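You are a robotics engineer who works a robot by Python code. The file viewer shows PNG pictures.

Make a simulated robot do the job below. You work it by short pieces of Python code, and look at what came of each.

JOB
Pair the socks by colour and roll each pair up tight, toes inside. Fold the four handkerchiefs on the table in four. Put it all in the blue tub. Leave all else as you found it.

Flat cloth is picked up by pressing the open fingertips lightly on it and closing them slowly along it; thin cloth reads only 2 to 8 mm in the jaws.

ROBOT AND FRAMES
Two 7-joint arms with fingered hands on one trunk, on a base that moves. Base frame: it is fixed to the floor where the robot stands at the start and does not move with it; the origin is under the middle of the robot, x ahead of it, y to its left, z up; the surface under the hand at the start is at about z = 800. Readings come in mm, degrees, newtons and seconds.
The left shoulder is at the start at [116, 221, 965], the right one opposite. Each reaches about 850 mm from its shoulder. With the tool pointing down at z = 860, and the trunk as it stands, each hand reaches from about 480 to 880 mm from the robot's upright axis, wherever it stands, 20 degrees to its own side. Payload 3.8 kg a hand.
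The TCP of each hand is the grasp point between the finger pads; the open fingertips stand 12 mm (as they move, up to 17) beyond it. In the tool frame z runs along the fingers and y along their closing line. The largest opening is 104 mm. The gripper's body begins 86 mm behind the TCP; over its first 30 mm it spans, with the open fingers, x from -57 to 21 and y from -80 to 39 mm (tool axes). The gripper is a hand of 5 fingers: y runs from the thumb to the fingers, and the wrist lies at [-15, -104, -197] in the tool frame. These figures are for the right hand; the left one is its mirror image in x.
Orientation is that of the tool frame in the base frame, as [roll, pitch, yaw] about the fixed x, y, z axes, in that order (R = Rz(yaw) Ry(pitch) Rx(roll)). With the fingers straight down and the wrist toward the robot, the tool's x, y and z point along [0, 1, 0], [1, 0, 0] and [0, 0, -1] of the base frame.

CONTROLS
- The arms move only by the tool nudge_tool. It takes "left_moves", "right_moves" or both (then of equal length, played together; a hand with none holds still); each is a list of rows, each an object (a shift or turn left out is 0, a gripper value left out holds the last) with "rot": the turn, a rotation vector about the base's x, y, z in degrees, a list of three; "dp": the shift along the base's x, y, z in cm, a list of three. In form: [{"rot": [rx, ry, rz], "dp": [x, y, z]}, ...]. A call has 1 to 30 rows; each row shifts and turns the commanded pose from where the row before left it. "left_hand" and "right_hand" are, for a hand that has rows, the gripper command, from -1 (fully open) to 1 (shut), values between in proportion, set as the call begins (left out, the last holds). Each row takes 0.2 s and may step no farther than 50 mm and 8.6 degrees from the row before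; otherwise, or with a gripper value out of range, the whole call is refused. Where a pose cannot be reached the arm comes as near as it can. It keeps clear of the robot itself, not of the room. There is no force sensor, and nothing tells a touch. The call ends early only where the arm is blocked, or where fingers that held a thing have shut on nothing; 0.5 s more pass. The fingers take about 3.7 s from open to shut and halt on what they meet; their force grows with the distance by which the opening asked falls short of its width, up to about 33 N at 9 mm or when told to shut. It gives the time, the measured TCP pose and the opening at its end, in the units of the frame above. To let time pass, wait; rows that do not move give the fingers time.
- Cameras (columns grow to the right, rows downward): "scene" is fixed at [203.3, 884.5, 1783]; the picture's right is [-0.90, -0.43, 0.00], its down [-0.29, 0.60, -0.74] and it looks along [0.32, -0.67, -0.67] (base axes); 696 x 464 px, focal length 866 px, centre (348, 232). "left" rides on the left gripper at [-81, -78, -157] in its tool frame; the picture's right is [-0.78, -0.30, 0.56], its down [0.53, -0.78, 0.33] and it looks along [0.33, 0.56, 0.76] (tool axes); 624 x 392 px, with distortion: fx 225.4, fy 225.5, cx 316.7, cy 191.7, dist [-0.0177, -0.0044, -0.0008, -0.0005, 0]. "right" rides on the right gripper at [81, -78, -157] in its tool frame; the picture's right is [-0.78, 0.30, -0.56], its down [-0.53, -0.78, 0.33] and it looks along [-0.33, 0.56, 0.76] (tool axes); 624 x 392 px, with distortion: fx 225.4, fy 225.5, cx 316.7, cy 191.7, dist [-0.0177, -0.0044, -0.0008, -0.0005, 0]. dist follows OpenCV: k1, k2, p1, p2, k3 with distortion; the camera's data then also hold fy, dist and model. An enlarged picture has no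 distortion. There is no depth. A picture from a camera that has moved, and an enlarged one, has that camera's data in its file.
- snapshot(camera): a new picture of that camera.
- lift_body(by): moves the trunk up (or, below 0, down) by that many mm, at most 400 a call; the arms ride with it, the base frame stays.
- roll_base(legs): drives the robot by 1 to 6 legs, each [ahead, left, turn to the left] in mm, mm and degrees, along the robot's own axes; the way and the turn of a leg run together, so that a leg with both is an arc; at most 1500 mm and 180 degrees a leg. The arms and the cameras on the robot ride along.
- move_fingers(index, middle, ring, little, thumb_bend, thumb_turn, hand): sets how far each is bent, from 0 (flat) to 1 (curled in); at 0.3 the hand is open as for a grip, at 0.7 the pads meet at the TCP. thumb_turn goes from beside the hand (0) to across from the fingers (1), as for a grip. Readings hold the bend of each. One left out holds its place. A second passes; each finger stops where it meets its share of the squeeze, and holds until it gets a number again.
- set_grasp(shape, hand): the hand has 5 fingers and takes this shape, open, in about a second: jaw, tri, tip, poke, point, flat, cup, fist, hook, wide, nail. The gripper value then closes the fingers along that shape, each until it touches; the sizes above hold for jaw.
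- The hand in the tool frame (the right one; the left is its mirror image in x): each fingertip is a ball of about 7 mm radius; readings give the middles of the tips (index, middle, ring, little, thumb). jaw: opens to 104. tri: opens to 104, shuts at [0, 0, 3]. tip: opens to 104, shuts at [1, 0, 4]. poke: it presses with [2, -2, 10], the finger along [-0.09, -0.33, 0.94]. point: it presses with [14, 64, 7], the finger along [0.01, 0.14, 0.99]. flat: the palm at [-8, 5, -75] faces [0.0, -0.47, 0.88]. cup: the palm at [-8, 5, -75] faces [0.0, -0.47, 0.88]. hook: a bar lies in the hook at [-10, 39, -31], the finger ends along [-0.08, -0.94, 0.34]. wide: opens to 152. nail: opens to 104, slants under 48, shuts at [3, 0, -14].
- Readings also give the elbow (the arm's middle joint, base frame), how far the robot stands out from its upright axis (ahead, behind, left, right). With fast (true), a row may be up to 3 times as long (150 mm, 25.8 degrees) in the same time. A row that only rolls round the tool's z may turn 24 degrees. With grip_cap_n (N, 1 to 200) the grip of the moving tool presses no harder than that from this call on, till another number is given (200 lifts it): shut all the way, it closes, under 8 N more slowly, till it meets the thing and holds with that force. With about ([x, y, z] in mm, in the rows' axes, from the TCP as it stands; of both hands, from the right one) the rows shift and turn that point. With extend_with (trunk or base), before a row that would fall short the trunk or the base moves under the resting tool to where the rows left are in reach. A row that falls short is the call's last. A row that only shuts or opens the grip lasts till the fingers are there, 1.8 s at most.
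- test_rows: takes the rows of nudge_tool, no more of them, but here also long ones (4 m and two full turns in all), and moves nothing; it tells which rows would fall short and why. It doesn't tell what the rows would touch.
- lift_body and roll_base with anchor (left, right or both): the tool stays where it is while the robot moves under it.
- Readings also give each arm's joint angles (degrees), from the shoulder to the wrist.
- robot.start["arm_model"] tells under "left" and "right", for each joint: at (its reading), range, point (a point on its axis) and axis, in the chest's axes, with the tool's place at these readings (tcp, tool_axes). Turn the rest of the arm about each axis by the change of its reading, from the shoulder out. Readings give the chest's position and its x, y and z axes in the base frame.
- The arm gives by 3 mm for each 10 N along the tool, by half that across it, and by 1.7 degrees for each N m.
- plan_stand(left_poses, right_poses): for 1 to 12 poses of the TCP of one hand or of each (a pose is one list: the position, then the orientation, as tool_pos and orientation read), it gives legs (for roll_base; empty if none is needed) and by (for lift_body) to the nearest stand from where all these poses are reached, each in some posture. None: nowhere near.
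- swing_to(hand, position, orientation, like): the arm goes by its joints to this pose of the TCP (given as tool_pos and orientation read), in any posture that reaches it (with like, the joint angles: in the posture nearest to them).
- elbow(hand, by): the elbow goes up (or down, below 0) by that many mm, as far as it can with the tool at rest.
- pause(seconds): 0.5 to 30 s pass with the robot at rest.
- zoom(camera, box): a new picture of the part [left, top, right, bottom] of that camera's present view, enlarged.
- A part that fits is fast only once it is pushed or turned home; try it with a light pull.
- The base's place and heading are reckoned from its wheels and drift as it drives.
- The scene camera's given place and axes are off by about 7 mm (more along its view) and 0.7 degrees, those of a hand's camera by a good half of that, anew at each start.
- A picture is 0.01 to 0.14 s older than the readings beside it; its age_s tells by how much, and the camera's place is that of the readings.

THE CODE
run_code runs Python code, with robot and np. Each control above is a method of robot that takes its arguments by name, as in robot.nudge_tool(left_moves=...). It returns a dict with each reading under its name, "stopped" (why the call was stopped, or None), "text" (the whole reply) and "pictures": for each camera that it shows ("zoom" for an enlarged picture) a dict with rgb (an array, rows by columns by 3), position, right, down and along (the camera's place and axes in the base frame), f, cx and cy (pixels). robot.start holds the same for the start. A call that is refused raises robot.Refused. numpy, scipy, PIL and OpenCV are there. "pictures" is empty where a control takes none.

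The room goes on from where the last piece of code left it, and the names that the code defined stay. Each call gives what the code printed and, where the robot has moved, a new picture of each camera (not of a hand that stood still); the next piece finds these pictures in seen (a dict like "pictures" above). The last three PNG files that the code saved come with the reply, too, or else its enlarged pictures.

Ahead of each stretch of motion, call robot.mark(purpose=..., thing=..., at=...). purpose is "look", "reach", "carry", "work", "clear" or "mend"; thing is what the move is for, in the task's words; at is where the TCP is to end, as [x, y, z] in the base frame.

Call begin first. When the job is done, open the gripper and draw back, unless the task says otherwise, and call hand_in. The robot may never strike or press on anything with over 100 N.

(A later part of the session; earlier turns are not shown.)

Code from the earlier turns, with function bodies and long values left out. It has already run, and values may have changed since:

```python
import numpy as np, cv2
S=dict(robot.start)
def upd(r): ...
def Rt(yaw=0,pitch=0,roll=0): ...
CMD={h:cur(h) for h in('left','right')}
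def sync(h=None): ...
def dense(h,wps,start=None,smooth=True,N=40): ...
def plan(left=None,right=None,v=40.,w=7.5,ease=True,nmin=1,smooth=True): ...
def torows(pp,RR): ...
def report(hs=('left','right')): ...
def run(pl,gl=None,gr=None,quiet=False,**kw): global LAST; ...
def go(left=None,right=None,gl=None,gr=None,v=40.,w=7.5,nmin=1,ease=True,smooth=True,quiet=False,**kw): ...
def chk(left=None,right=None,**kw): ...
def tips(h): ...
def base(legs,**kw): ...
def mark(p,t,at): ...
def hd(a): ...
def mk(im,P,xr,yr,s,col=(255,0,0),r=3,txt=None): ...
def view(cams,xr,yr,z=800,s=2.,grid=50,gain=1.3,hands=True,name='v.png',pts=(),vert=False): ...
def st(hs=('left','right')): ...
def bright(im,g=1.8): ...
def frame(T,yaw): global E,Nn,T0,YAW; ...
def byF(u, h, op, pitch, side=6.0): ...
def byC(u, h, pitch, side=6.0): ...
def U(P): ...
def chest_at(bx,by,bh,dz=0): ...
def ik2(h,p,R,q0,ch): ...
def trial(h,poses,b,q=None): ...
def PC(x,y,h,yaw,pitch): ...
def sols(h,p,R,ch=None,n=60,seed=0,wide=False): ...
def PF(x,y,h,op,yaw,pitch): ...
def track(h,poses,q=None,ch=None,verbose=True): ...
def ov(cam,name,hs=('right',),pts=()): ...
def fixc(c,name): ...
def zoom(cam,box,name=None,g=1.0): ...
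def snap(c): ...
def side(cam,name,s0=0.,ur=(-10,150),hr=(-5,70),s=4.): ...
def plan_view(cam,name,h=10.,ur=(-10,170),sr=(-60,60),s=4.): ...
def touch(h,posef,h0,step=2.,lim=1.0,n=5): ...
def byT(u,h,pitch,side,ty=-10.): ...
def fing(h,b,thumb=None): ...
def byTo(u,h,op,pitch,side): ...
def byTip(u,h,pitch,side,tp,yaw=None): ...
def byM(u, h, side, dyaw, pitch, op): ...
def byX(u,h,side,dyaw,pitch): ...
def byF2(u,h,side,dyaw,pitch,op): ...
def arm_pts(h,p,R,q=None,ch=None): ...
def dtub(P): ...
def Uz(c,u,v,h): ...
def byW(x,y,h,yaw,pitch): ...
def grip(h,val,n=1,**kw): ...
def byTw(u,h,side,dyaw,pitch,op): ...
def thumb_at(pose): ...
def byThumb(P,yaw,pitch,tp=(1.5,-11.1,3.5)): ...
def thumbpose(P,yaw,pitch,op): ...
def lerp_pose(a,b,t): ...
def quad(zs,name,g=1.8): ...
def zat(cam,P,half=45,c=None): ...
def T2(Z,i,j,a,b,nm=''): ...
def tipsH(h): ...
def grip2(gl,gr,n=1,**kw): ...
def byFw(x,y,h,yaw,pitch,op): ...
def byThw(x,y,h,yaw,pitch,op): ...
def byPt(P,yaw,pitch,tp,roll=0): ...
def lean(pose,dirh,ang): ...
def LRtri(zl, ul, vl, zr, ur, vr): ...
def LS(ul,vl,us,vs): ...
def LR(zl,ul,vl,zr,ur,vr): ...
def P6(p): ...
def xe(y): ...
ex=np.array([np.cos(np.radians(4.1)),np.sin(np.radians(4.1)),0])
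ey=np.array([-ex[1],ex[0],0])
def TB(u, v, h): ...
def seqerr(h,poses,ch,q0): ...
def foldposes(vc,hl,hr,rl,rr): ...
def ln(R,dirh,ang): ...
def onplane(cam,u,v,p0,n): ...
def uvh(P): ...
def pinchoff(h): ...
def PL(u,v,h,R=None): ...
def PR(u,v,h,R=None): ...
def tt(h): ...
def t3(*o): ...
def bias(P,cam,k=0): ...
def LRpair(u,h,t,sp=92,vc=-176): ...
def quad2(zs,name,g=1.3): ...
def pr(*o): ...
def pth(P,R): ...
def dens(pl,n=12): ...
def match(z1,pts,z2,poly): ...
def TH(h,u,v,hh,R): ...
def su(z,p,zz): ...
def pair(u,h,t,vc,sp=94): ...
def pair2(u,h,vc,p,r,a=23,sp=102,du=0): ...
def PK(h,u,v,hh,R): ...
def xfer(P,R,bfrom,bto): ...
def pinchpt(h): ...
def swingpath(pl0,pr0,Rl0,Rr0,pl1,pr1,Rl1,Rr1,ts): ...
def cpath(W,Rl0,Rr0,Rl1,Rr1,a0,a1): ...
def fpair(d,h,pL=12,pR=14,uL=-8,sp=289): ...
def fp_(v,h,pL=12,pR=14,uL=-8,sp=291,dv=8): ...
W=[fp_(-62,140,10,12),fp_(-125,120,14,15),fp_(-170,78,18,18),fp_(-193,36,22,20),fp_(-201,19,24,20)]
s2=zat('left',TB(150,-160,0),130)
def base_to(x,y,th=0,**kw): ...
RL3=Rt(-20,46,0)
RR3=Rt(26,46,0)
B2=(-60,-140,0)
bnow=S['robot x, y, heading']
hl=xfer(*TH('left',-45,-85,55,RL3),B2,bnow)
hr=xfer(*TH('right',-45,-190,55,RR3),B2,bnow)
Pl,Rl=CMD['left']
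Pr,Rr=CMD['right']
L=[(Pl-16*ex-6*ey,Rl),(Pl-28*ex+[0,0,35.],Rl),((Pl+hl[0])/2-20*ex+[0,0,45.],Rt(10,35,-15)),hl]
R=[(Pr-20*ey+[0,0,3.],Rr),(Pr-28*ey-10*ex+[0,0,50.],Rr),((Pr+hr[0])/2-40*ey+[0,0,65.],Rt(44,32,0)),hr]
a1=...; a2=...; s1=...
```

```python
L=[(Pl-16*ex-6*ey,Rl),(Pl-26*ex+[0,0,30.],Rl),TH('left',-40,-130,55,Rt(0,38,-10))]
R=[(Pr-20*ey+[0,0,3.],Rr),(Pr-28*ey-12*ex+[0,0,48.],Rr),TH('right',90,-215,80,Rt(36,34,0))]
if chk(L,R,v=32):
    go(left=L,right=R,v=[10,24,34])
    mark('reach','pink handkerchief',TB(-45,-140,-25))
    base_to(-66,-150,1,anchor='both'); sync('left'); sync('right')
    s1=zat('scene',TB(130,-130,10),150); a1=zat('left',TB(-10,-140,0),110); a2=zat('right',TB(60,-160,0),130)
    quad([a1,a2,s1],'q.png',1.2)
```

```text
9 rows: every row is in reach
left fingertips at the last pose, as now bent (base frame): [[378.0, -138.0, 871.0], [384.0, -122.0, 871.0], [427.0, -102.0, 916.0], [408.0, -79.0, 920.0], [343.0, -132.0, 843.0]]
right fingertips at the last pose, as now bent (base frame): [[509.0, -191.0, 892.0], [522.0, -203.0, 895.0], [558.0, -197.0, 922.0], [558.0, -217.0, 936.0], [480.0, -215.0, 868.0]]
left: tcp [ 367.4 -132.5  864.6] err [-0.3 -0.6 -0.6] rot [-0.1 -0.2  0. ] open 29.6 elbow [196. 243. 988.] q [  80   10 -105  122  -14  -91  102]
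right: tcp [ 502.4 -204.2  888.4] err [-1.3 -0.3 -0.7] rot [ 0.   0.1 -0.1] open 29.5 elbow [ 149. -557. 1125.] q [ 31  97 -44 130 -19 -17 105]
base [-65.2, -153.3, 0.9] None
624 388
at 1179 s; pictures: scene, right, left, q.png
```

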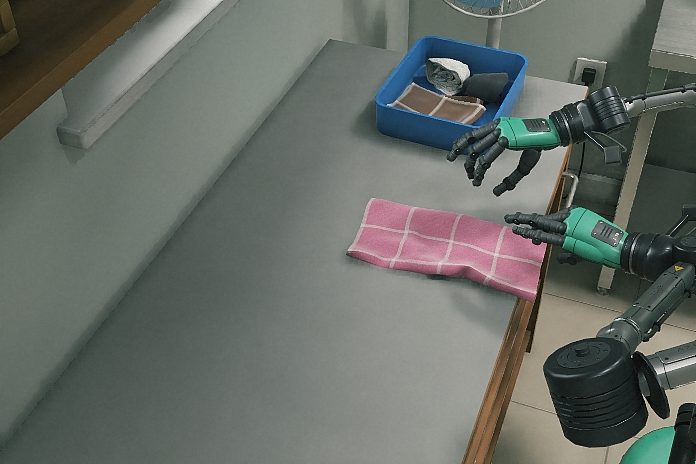

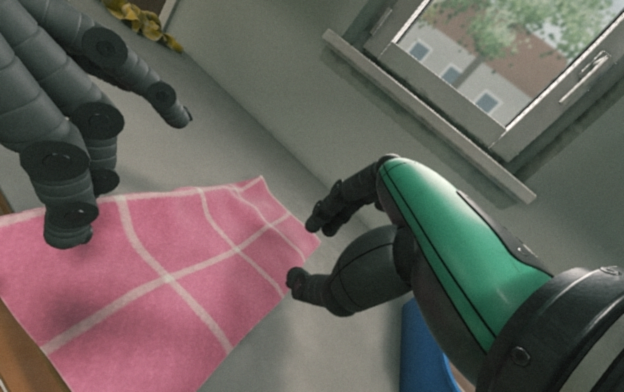

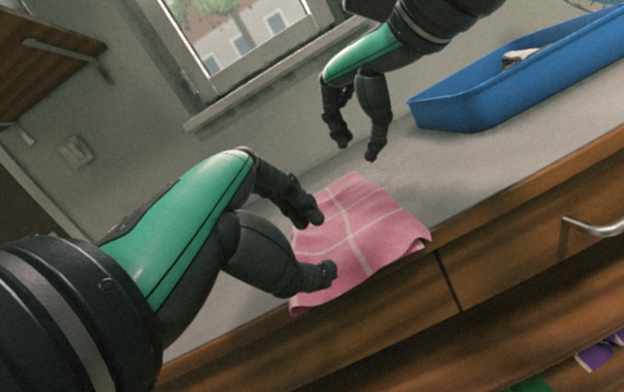

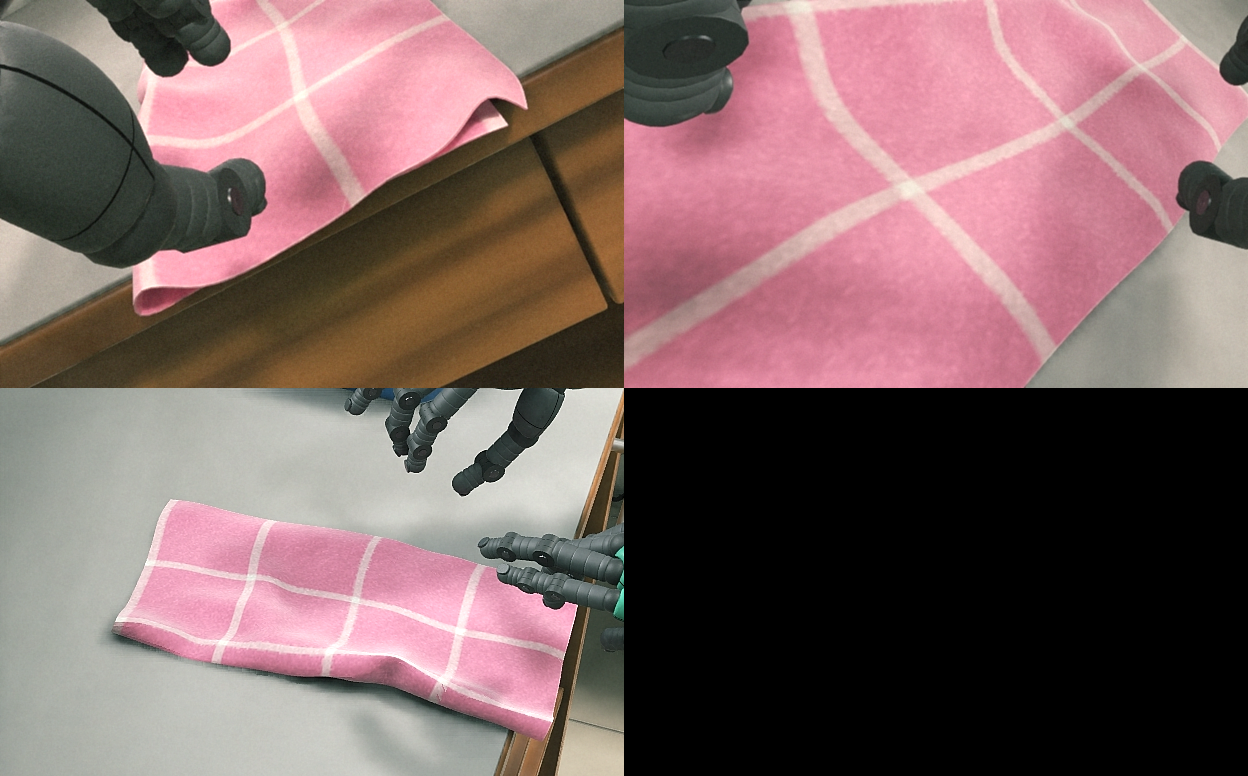

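```python
zl0=a1
for zz in (792,797): print(zz,'loop',su(a1,(140,313),zz),'top corner',su(a1,(526,108),zz),'bot corner',su(a1,(507,125),zz),'stripe',su(a1,(358,203),zz),'rim',su(a1,(5,345),zz),su(a1,(620,25),zz))
for h in ('left','right'): upd(robot.move_fingers(index=.2,middle=.2,ring=.0,little=.0,thumb_bend=.62,thumb_turn=1.0,hand=h))
L=[TH('left',-52,-85,48,Rt(-14,44,-3)),TH('left',-52,-80,20,RL3)]; R=[TH('right',10,-205,66,Rt(30,40,0)),TH('right',-50,-190,24,RR3)]
if chk(L,R,v=24): go(left=L,right=R,v=24)
for h in ('left','right'): print(np.round(tt(h),1).tolist(), S[h+'_bend'])
a1=zat('left',TB(-15,-135,0),110); a2=zat('right',TB(-15,-135,0),110)
quad([a1,a2],'q.png',1.2)
```

```text
792 loop [-21. -64.  -5.] top corner [ -16. -220.   -5.] bot corner [ -19. -211.   -5.] stripe [ -20. -154.   -5.] rim [-3.  2. -5.] [   0. -265.   -5.]
797 loop [-26. -68.   0.] top corner [ -22. -218.    0.] bot corner [ -25. -210.    0.] stripe [ -26. -154.    0.] rim [-9. -4.  0.] [  -6. -262.    0.]
8 rows: left hand would fall short: row 3 (row 3: joint 4 at its end (1 is at the shoulder); short by 4.0 mm and 1.0 degrees; another posture of the arm reaches the last pose; with extend_with the robot looks for a place from which the rows are in reach)
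left fingertips at the last pose, as now bent (base frame): [[391.0, -110.0, 887.0], [403.0, -95.0, 887.0], [408.0, -73.0, 920.0], [392.0, -48.0, 899.0], [339.0, -83.0, 816.0]]
right fingertips at the last pose, as now bent (base frame): [[389.0, -172.0, 862.0], [401.0, -185.0, 865.0], [420.0, -199.0, 912.0], [406.0, -224.0, 897.0], [351.0, -198.0, 820.0]]
[[-8.4, 72.2, -4.5], [11.2, 76.5, -0.4], [33.2, 97.6, -24.2], [50.1, 67.0, -26.4], [-0.0, -20.5, 3.0]] [0.2, 0.2, 0.0, 0.14, 0.36, 1.0]
[[5.6, 42.9, 5.5], [-10.7, 49.3, 7.5], [-31.7, 90.7, -16.1], [-47.0, 61.0, -22.4], [0.2, -19.0, 2.8]] [0.41, 0.37, 0.07, 0.22, 0.47, 1.0]
624 388
at 1182 s; pictures: scene, right, left, q.png
```

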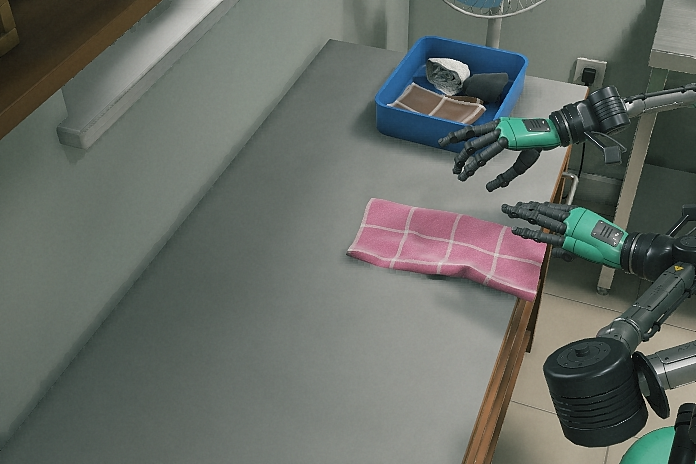

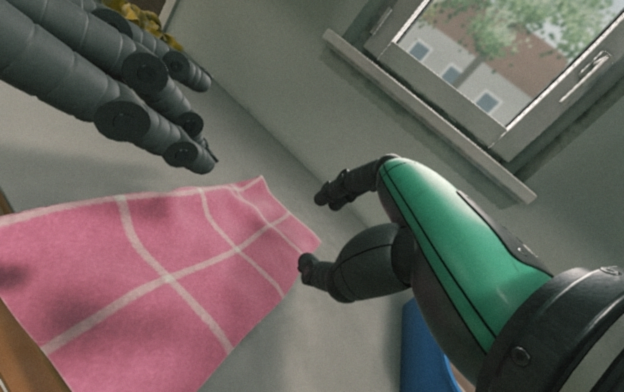

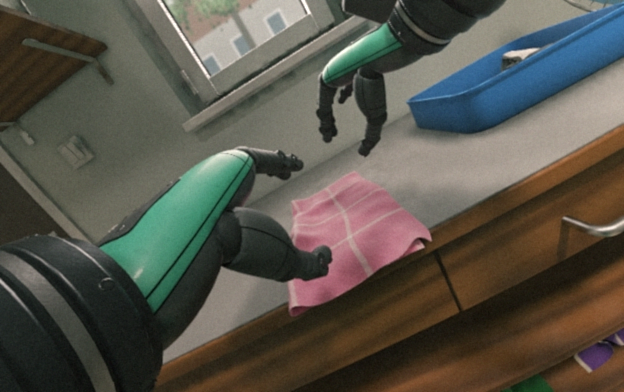

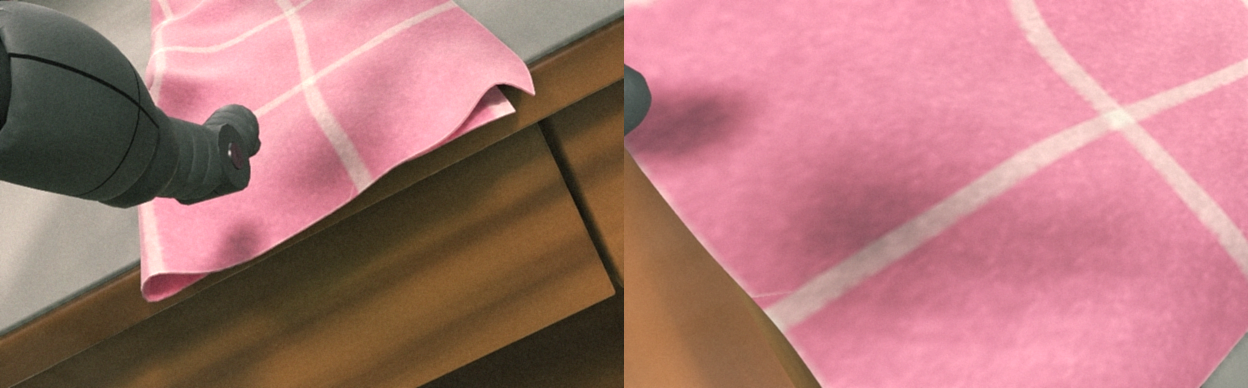

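```python
L=[TH('left',-45,-108,32,Rt(-13,42,-4)),TH('left',-50,-92,8,Rt(-18,45,-1)),TH('left',-50,-86,-22,RL3)]
R=[TH('right',15,-208,62,Rt(31,39,0)),TH('right',-44,-195,24,Rt(27,45,0)),TH('right',-49,-188,-22,RR3)]
if chk(L,R,v=22): go(left=L,right=R,v=[24,24,16])
for h in ('left','right'): print(np.round(tt(h),1).tolist(), S[h+'_bend'])
a1=zat('left',TB(-15,-135,0),110); a2=zat('right',TB(-15,-135,0),110); a3=zat('left',TB(-15,-85,0),45); a4=zat('right',TB(-15,-190,0),45)
quad([a1,a2,a3,a4],'q.png',1.2)
```

```text
10 rows: every row is in reach
left fingertips at the last pose, as now bent (base frame): [[393.0, -116.0, 845.0], [405.0, -100.0, 845.0], [411.0, -79.0, 878.0], [395.0, -54.0, 857.0], [341.0, -89.0, 774.0]]
right fingertips at the last pose, as now bent (base frame): [[390.0, -170.0, 816.0], [402.0, -183.0, 819.0], [421.0, -197.0, 866.0], [407.0, -222.0, 851.0], [352.0, -195.0, 774.0]]
left: tcp [351.6 -92.9 790.5] err [-0.4 -0.   0.5] rot [-0.1  0.1  0.2] open 81.2 elbow [ 170.  285. 1006.] q [  78   52 -125  133  -50  -75  113]
right: tcp [ 361.  -190.5  789.4] err [-0.2 -0.1 -0.3] rot [-0.   0.   0.1] open 81.1 elbow [ -49. -540.  865.] q [ -8  38 -34 131 -50 -24  68]
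[[-8.4, 72.2, -4.5], [11.2, 76.5, -0.4], [33.2, 97.6, -24.2], [53.0, 72.7, -32.7], [-0.9, -22.8, 3.1]] [0.2, 0.2, 0.0, 0.04, 0.37, 1.0]
[[8.1, 73.0, -4.0], [-10.9, 76.5, 1.2], [-32.7, 97.7, -23.9], [-52.8, 76.6, -37.3], [-0.5, -22.7, 3.5]] [0.2, 0.2, 0.0, 0.0, 0.38, 1.0]
624 388
at 1184 s; pictures: scene, right, left, q.png
```

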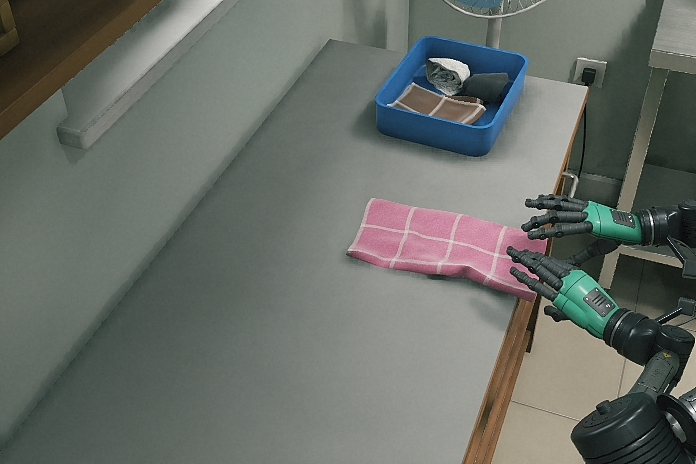

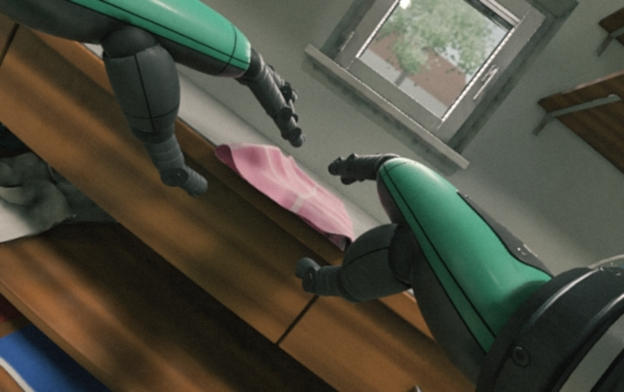

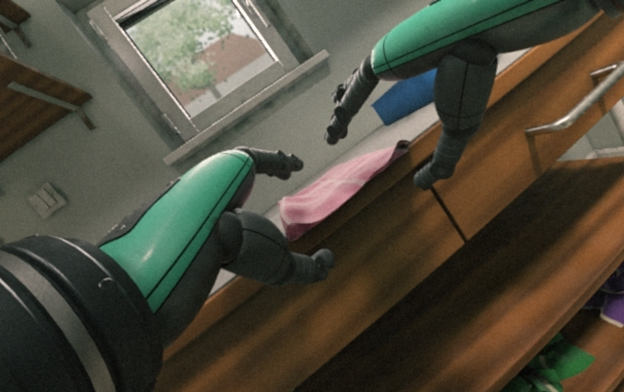

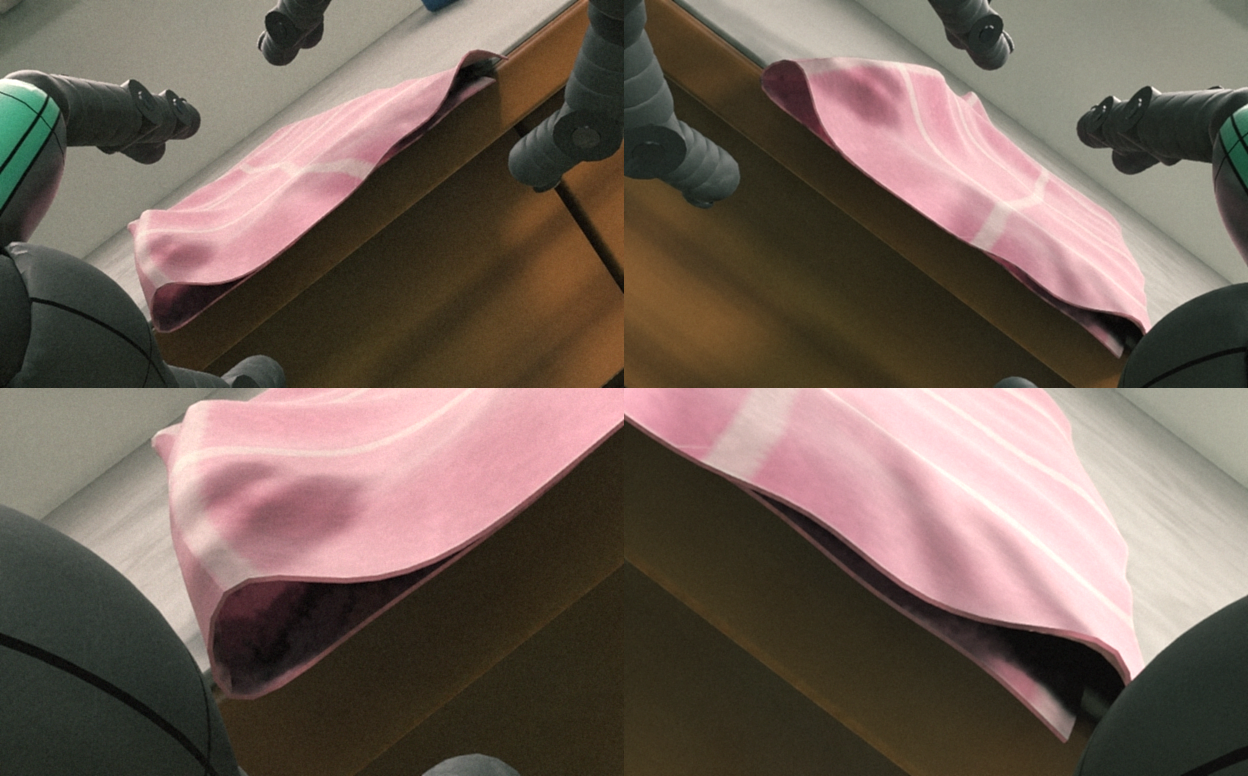

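```python
def mu(z1,pts,z2,poly): return [(np.round(uvh(np.array(m[0],float))).tolist(),m[1]) for m in match(z1,pts,z2,poly)]
print('bot corner',t3((zl0,507,125),(a1,497,80)),'top corner',t3((zl0,526,108),(a1,507,58)),'stripe',t3((zl0,358,203),(a1,370,173)))
print('bottom edge',mu(a1,[(165,331),(200,310),(240,282)],zl0,[(136,310),(150,316),(175,305),(200,290),(250,268),(300,240)]))
print('bottom edge',mu(a1,[(430,127),(460,100)],zl0,[(380,188),(420,167),(450,148),(480,133),(507,125)]))
print('top edge',mu(a1,[(185,284),(225,282),(300,235),(430,115),(455,75)],zl0,[(140,295),(170,287),(215,284),(260,262),(320,222),(358,203),(420,163),(455,138),(480,105),(495,97)]))
for uu in (-10,-6,-2,2): print(uu,'L top/bot',[np.round(uvh(onplane(a1,*p,TB(uu,0,0),ex)))[2] for p in [(540,35),(420,208)]],'R',[np.round(uvh(onplane(a2,*p,TB(uu,0,0),ex)))[2] for p in [(100,42),(300,290)]])
print('drawer gap top', t3((zl0,533,137),(a1,517,120)))
```

```text
bot corner (array([ -16.4, -212. ,   -7.8]), np.float64(0.8)) top corner (array([ -17.3, -219.5,   -3.8]), np.float64(0.3)) stripe (array([ -21.3, -154.3,   -4.7]), np.float64(0.7))
bottom edge [([-26.0, -69.0, -3.0], 0.1), ([-25.0, -82.0, -5.0], 0.1), ([-23.0, -97.0, -6.0], 0.2)]
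bottom edge [([-16.0, -184.0, -7.0], 0.1), ([-16.0, -198.0, -6.0], 0.2)]
top edge [([-28.0, -83.0, 5.0], 0.1), ([-26.0, -94.0, -3.0], 0.0), ([-20.0, -124.0, -7.0], 0.1), ([-18.0, -185.0, -3.0], 0.1), ([-17.0, -201.0, 3.0], 0.1)]
-10 L top/bot [np.float64(-6.0), np.float64(-30.0)] R [np.float64(-5.0), np.float64(-32.0)]
-6 L top/bot [np.float64(-8.0), np.float64(-31.0)] R [np.float64(-6.0), np.float64(-34.0)]
-2 L top/bot [np.float64(-8.0), np.float64(-32.0)] R [np.float64(-8.0), np.float64(-35.0)]
2 L top/bot [np.float64(-9.0), np.float64(-34.0)] R [np.float64(-9.0), np.float64(-37.0)]
drawer gap top (array([  -1.1, -220.1,  -29.9]), np.float64(1.1))
at 1184 s; pictures: none, as the robot has not moved
```

```python
THO={h:tt(h)[4] for h in ('left','right')}
mark('reach','pink handkerchief',TB(-8,-137,10))
L=[TH('left',-26,-87,-27,RL3),TH('left',-13,-87,-24,RL3),TH('left',-13,-87,-6,RL3),TH('left',-12,-87,6,RL3),TH('left',-7,-87,9,RL3)]
R=[TH('right',-26,-186,-27,RR3),TH('right',-11.5,-186,-24,RR3),TH('right',-11.5,-186,-6,RR3),TH('right',-10,-186,5,RR3),TH('right',-4,-186,8,RR3)]
if chk(L,R,v=9): go(left=L,right=R,v=9)
for h in ('left','right'): print(np.round(uvh(tips(h)[4])))
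quad([zat('left',TB(-5,-105,10),60), zat('right',TB(-5,-170,10),60), zat('right',TB(-5,-87,10),35), zat('left',TB(-5,-186,10),35)],'q.png',1.3)
```

```text
10 rows: every row is in reach
left fingertips at the last pose, as now bent (base frame): [[439.0, -115.0, 880.0], [451.0, -99.0, 880.0], [456.0, -78.0, 912.0], [442.0, -51.0, 900.0], [384.0, -87.0, 806.0]]
right fingertips at the last pose, as now bent (base frame): [[446.0, -152.0, 879.0], [459.0, -167.0, 878.0], [467.0, -188.0, 911.0], [453.0, -216.0, 904.0], [394.0, -186.0, 805.0]]
left: tcp [397.3 -90.8 824.7] err [-0.3  0.5  0.1] rot [-0.1  0.1  0.3] open 98.6 elbow [ 174.  291. 1030.] q [  84   54 -120  133  -41  -68  112]
right: tcp [ 405.5 -179.8  823.8] err [-0.8  0.2  0. ] rot [-0.1  0.   0.1] open 97.3 elbow [  13. -543.  862.] q [  8  39 -40 130 -34 -32  60]
[-16. -78.  -5.]
[ -13. -191.   -5.]
624 388
at 1187 s; pictures: scene, right, left, q.png
```

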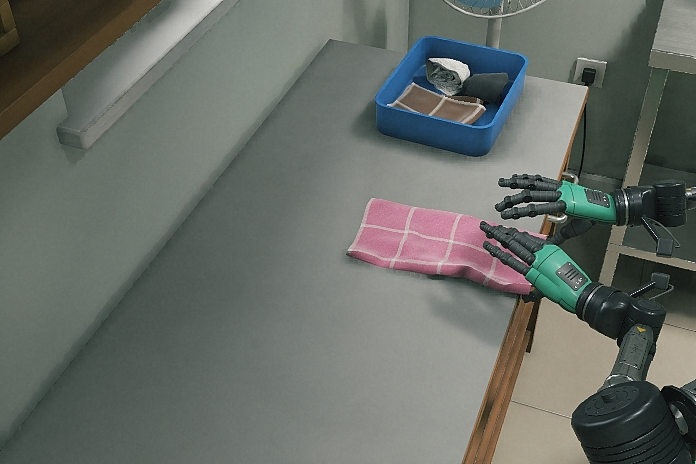

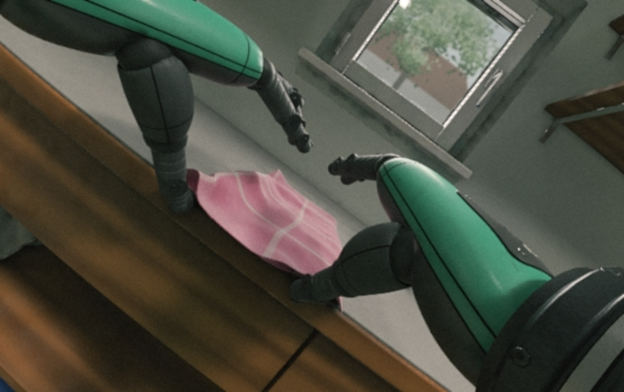

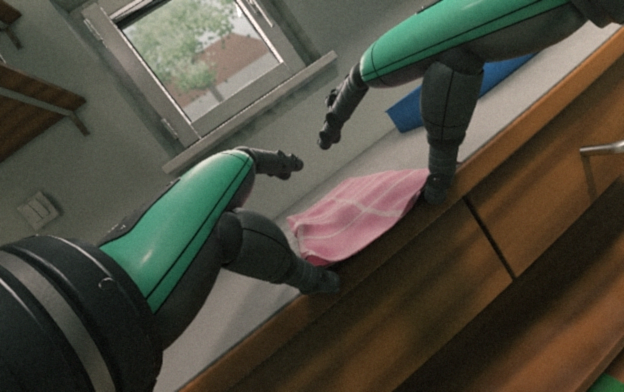

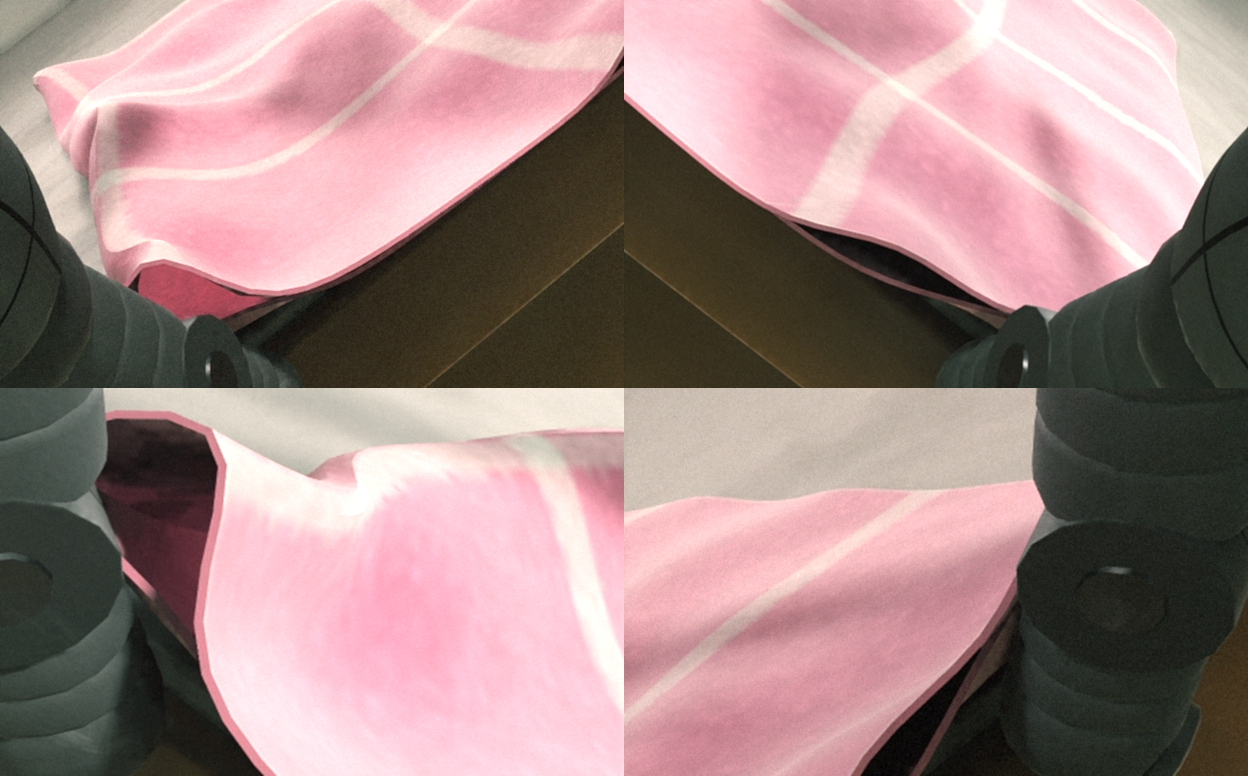

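```python
for h in ('left','right'): print(np.round(tt(h)[4],1), S[h+'_bend'])
mark('mend','pink handkerchief',TB(-16,-137,-5))
go(left=[TH('left',-18,-85,-3,RL3)],right=[TH('right',-15,-187,-3,RR3)],v=6)
for h in ('left','right'): print(np.round(tt(h)[4],1), S[h+'_bend'], np.round(uvh(tips(h)[4]),1))
quad([zat('left',TB(-5,-105,0),60), zat('right',TB(-5,-170,0),60), zat('right',TB(-12,-87,0),35), zat('left',TB(-12,-186,0),35)],'q.png',1.5)
```

```text
[  3.  -40.7   4.6] [0.2, 0.2, 0.0, 0.01, 0.33, 1.0]
[ -2.5 -38.9   5.7] [0.2, 0.2, 0.0, 0.0, 0.33, 1.0]
left: tcp [386.1 -90.  812.6] err [-0.3  0.1  0. ] rot [-0.1  0.1  0.3] open 98.6 elbow [ 171.  290. 1022.] q [  82   53 -121  132  -44  -70  112]
right: tcp [ 395.  -181.8  812.9] err [-0.4  0.   0.1] rot [-0.1 -0.   0.1] open 97.2 elbow [  -3. -541.  861.] q [  4  38 -38 130 -38 -30  62]
[  3.  -40.7   4.6] [0.2, 0.2, 0.0, 0.01, 0.33, 1.0] [-27.2 -76.8 -16.8]
[ -2.5 -38.9   5.7] [0.2, 0.2, 0.0, 0.0, 0.33, 1.0] [ -23.6 -192.5  -16. ]
624 388
at 1188 s; pictures: scene, right, left, q.png
```

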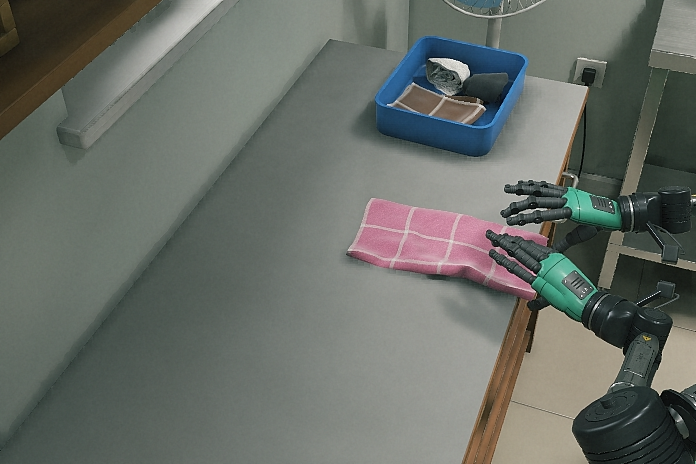

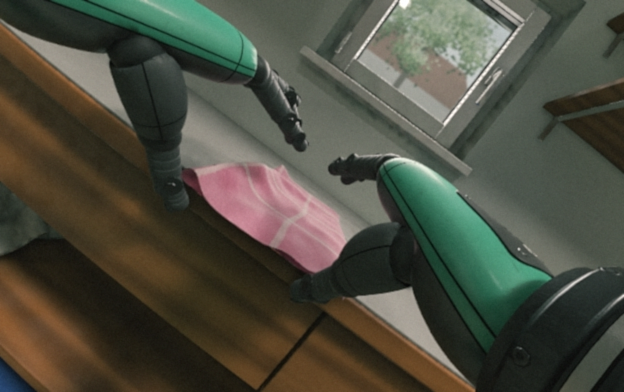

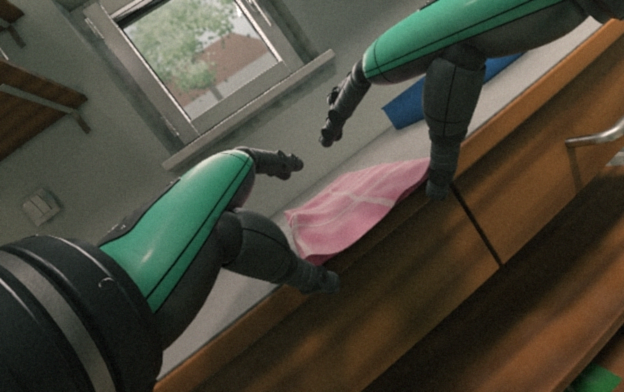

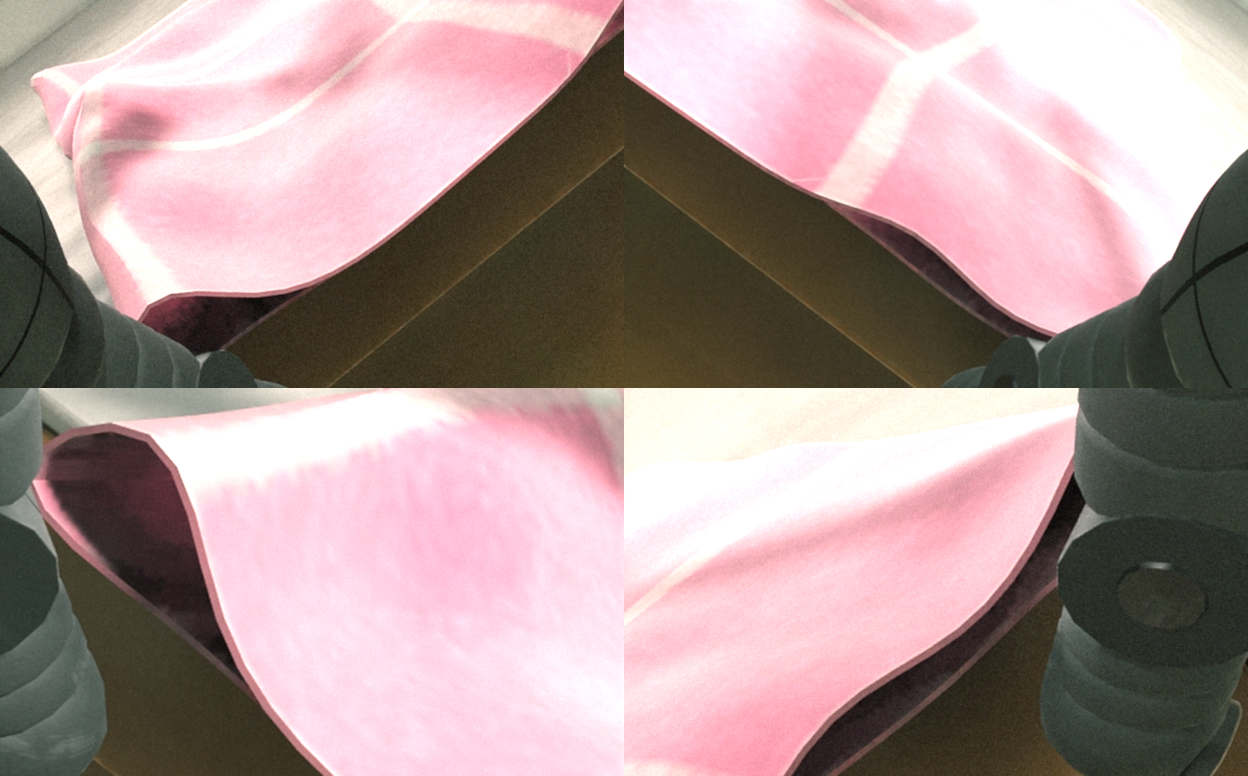

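```python
go(left=[(CMD['left'][0]-6*ex-[0,0,16.],RL3)],right=[(CMD['right'][0]-7*ex-[0,0,16.],RR3)],v=9,quiet=True)
for h in ('left','right'): upd(robot.move_fingers(thumb_bend=.64,hand=h))
upd(robot.pause(seconds=0.5))
for h in ('left','right'): print(np.round(tt(h)[4],1), S[h+'_bend'], np.round(uvh(tips(h)[4]),1))
c1=zat('left',TB(-12,-95,-12),50); c2=zat('right',TB(-12,-180,-12),50); c3=zat('right',TB(-12,-87,-12),30); c4=zat('left',TB(-12,-186,-12),30)
quad([c1,c2,c3,c4],'q.png',2.2)
```

```text
[  4.4 -36.7   5.7] [0.2, 0.2, 0.0, 0.0, 0.33, 1.0] [-29.7 -77.4 -30.5]
[ -3.  -35.3   5.9] [0.2, 0.2, 0.0, 0.0, 0.33, 1.0] [ -28.4 -192.1  -29.9]
624 388
at 1192 s; pictures: scene, right, left, q.png
```

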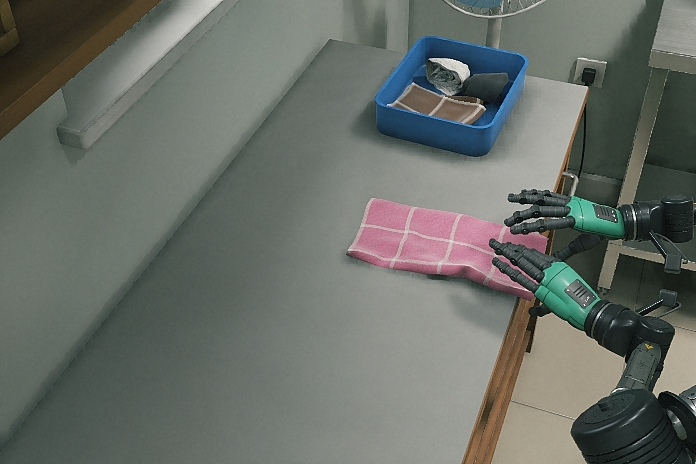

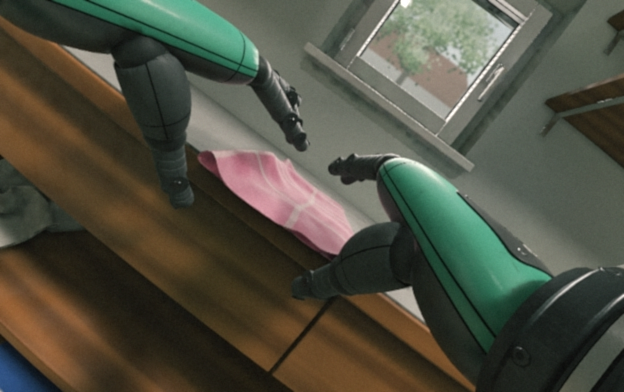

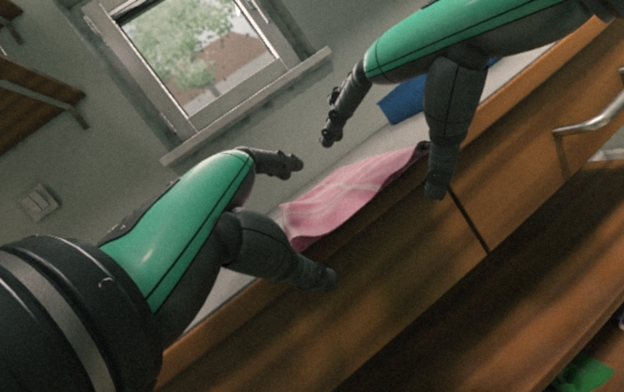

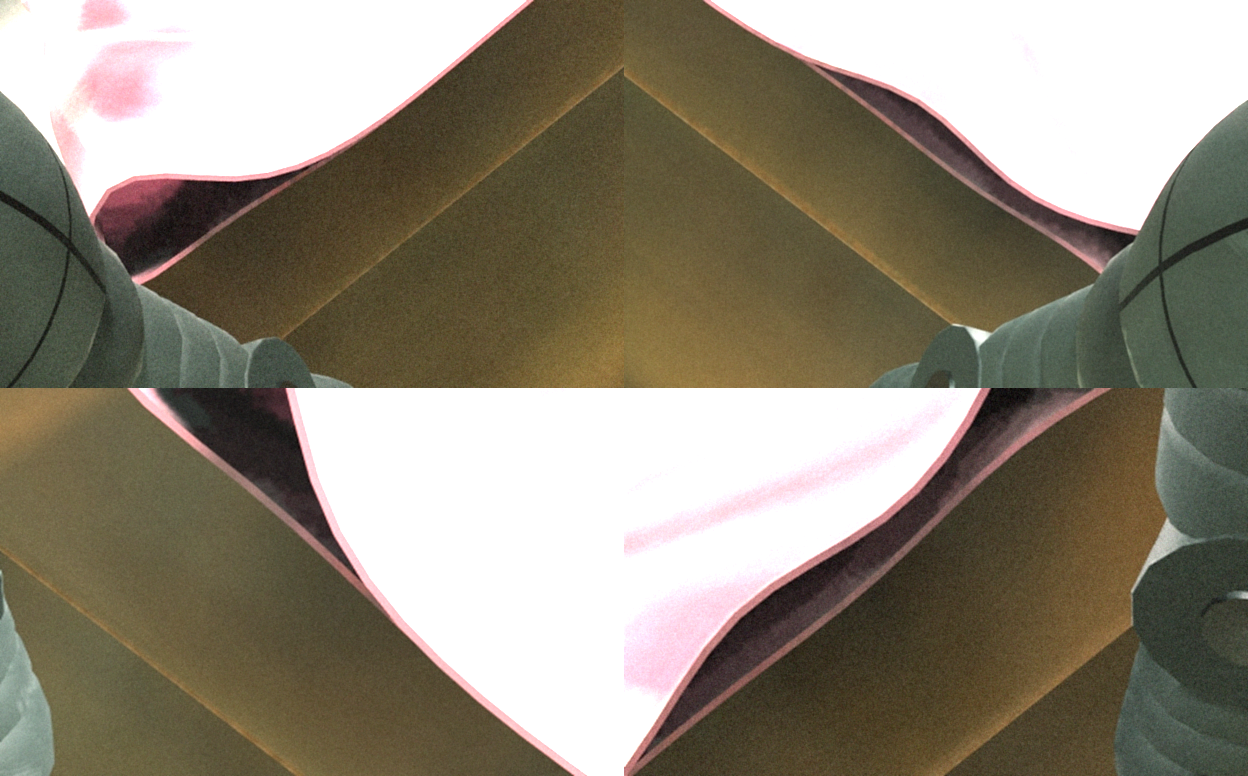

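```python
go(left=[(CMD['left'][0]-8*ex+[0,0,8.],RL3)],right=[(CMD['right'][0]-8*ex+[0,0,8.],RR3)],v=9,quiet=True)
for h in ('left','right'): upd(robot.set_grasp(shape='jaw',hand=h))
for h in ('left','right'): print(np.round(tt(h)[4],1), S[h+'_bend'])
for h in ('left','right'): upd(robot.move_fingers(thumb_bend=.62,thumb_turn=1.0,hand=h))
upd(robot.pause(seconds=0.6))
for h in ('left','right'): print(np.round(tt(h)[4],1), S[h+'_bend'], np.round([uvh(p) for p in tips(h)]).tolist())
c1=zat('left',TB(-12,-120,-8),90); c2=zat('right',TB(-12,-160,-8),90)
quad([c1,c2],'q.png',1.5)
```

```text
[  0.2 -60.    2.8] [0.31, 0.3, 0.3, 0.3, 0.3, 0.97]
[  1.4 -60.2   1.3] [0.31, 0.3, 0.3, 0.31, 0.35, 0.97]
[  0.3 -18.    2.6] [0.31, 0.3, 0.3, 0.3, 0.62, 1.0] [[18.0, -112.0, 48.0], [24.0, -97.0, 47.0], [30.0, -81.0, 51.0], [22.0, -61.0, 62.0], [-29.0, -85.0, -7.0]]
[  0.1 -19.3   3.3] [0.31, 0.3, 0.3, 0.32, 0.63, 1.0] [[18.0, -160.0, 47.0], [27.0, -175.0, 48.0], [31.0, -190.0, 51.0], [23.0, -212.0, 61.0], [-28.0, -186.0, -8.0]]
624 388
at 1198 s; pictures: scene, right, left, q.png
```

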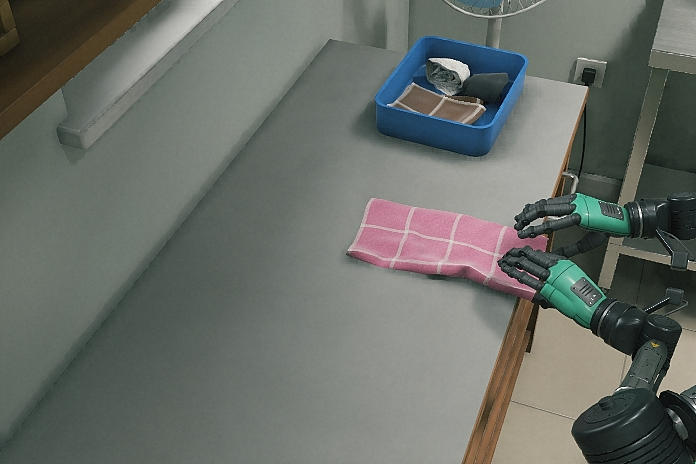

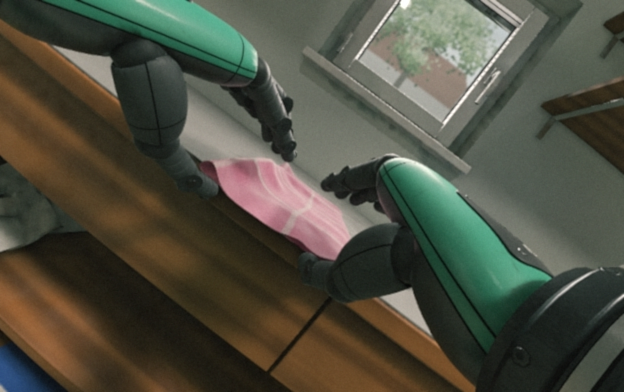

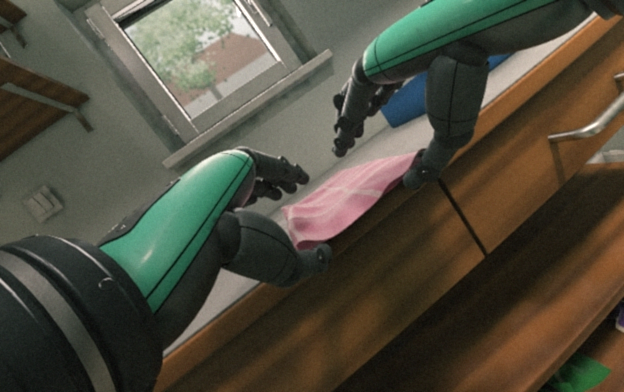

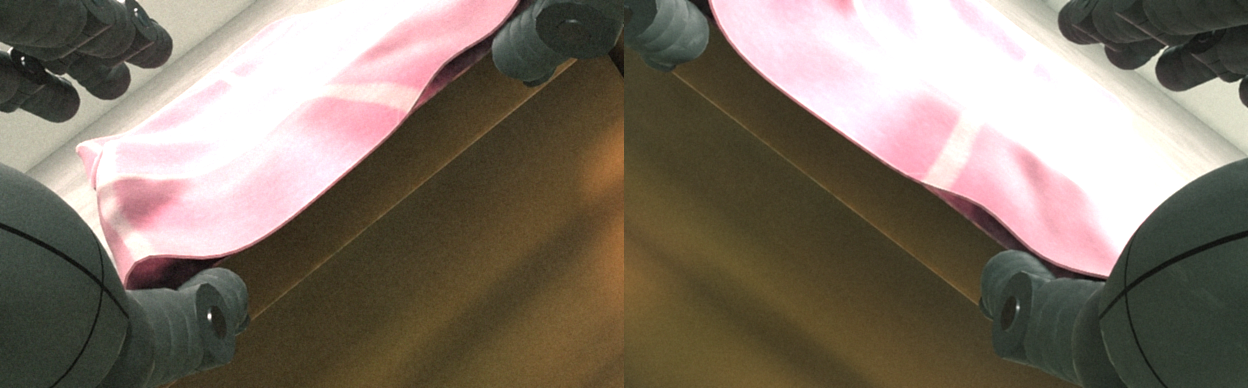

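```python
THO={h:tt(h)[4] for h in ('left','right')}
mark('reach','pink handkerchief',TB(-8,-137,10))
L=[TH('left',-29,-86,-20,RL3),TH('left',-15,-87,-21,RL3),TH('left',-14.5,-87,-6,RL3),TH('left',-13,-87,6,RL3),TH('left',-7,-87,9,RL3)]
R=[TH('right',-27,-186,-21,RR3),TH('right',-13,-186,-22,RR3),TH('right',-12.5,-186,-6,RR3),TH('right',-11,-186,5,RR3),TH('right',-4,-186,8,RR3)]
if chk(L,R,v=8): go(left=L,right=R,v=8)
for h in ('left','right'): print(np.round(uvh(tips(h)[4])), S[h+'_bend'])
quad([zat('left',TB(-5,-105,10),60), zat('right',TB(-5,-170,10),60), zat('right',TB(-5,-87,10),35), zat('left',TB(-5,-186,10),35)],'q.png',1.3)
```

```text
9 rows: every row is in reach
left fingertips at the last pose, as now bent (base frame): [[433.0, -112.0, 861.0], [439.0, -96.0, 861.0], [443.0, -79.0, 864.0], [434.0, -60.0, 876.0], [385.0, -88.0, 806.0]]
right fingertips at the last pose, as now bent (base frame): [[440.0, -158.0, 860.0], [449.0, -172.0, 861.0], [454.0, -188.0, 864.0], [447.0, -209.0, 874.0], [395.0, -187.0, 805.0]]
left: tcp [394.3 -91.8 820.5] err [-0.  -0.4 -0.3] rot [-0.1  0.3  0.2] open 62.3 elbow [ 174.  290. 1027.] q [  83   53 -120  132  -42  -69  112]
right: tcp [ 403.8 -181.5  820.9] err [-0.7  0.  -0.3] rot [-0.1  0.   0.2] open 60.5 elbow [  10. -544.  863.] q [  7  39 -39 130 -35 -31  61]
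[ -7. -87.   9.] [0.31, 0.3, 0.3, 0.3, 0.62, 1.0]
[  -5. -186.    8.] [0.31, 0.3, 0.3, 0.32, 0.63, 1.0]
624 388
at 1201 s; pictures: scene, right, left, q.png
```

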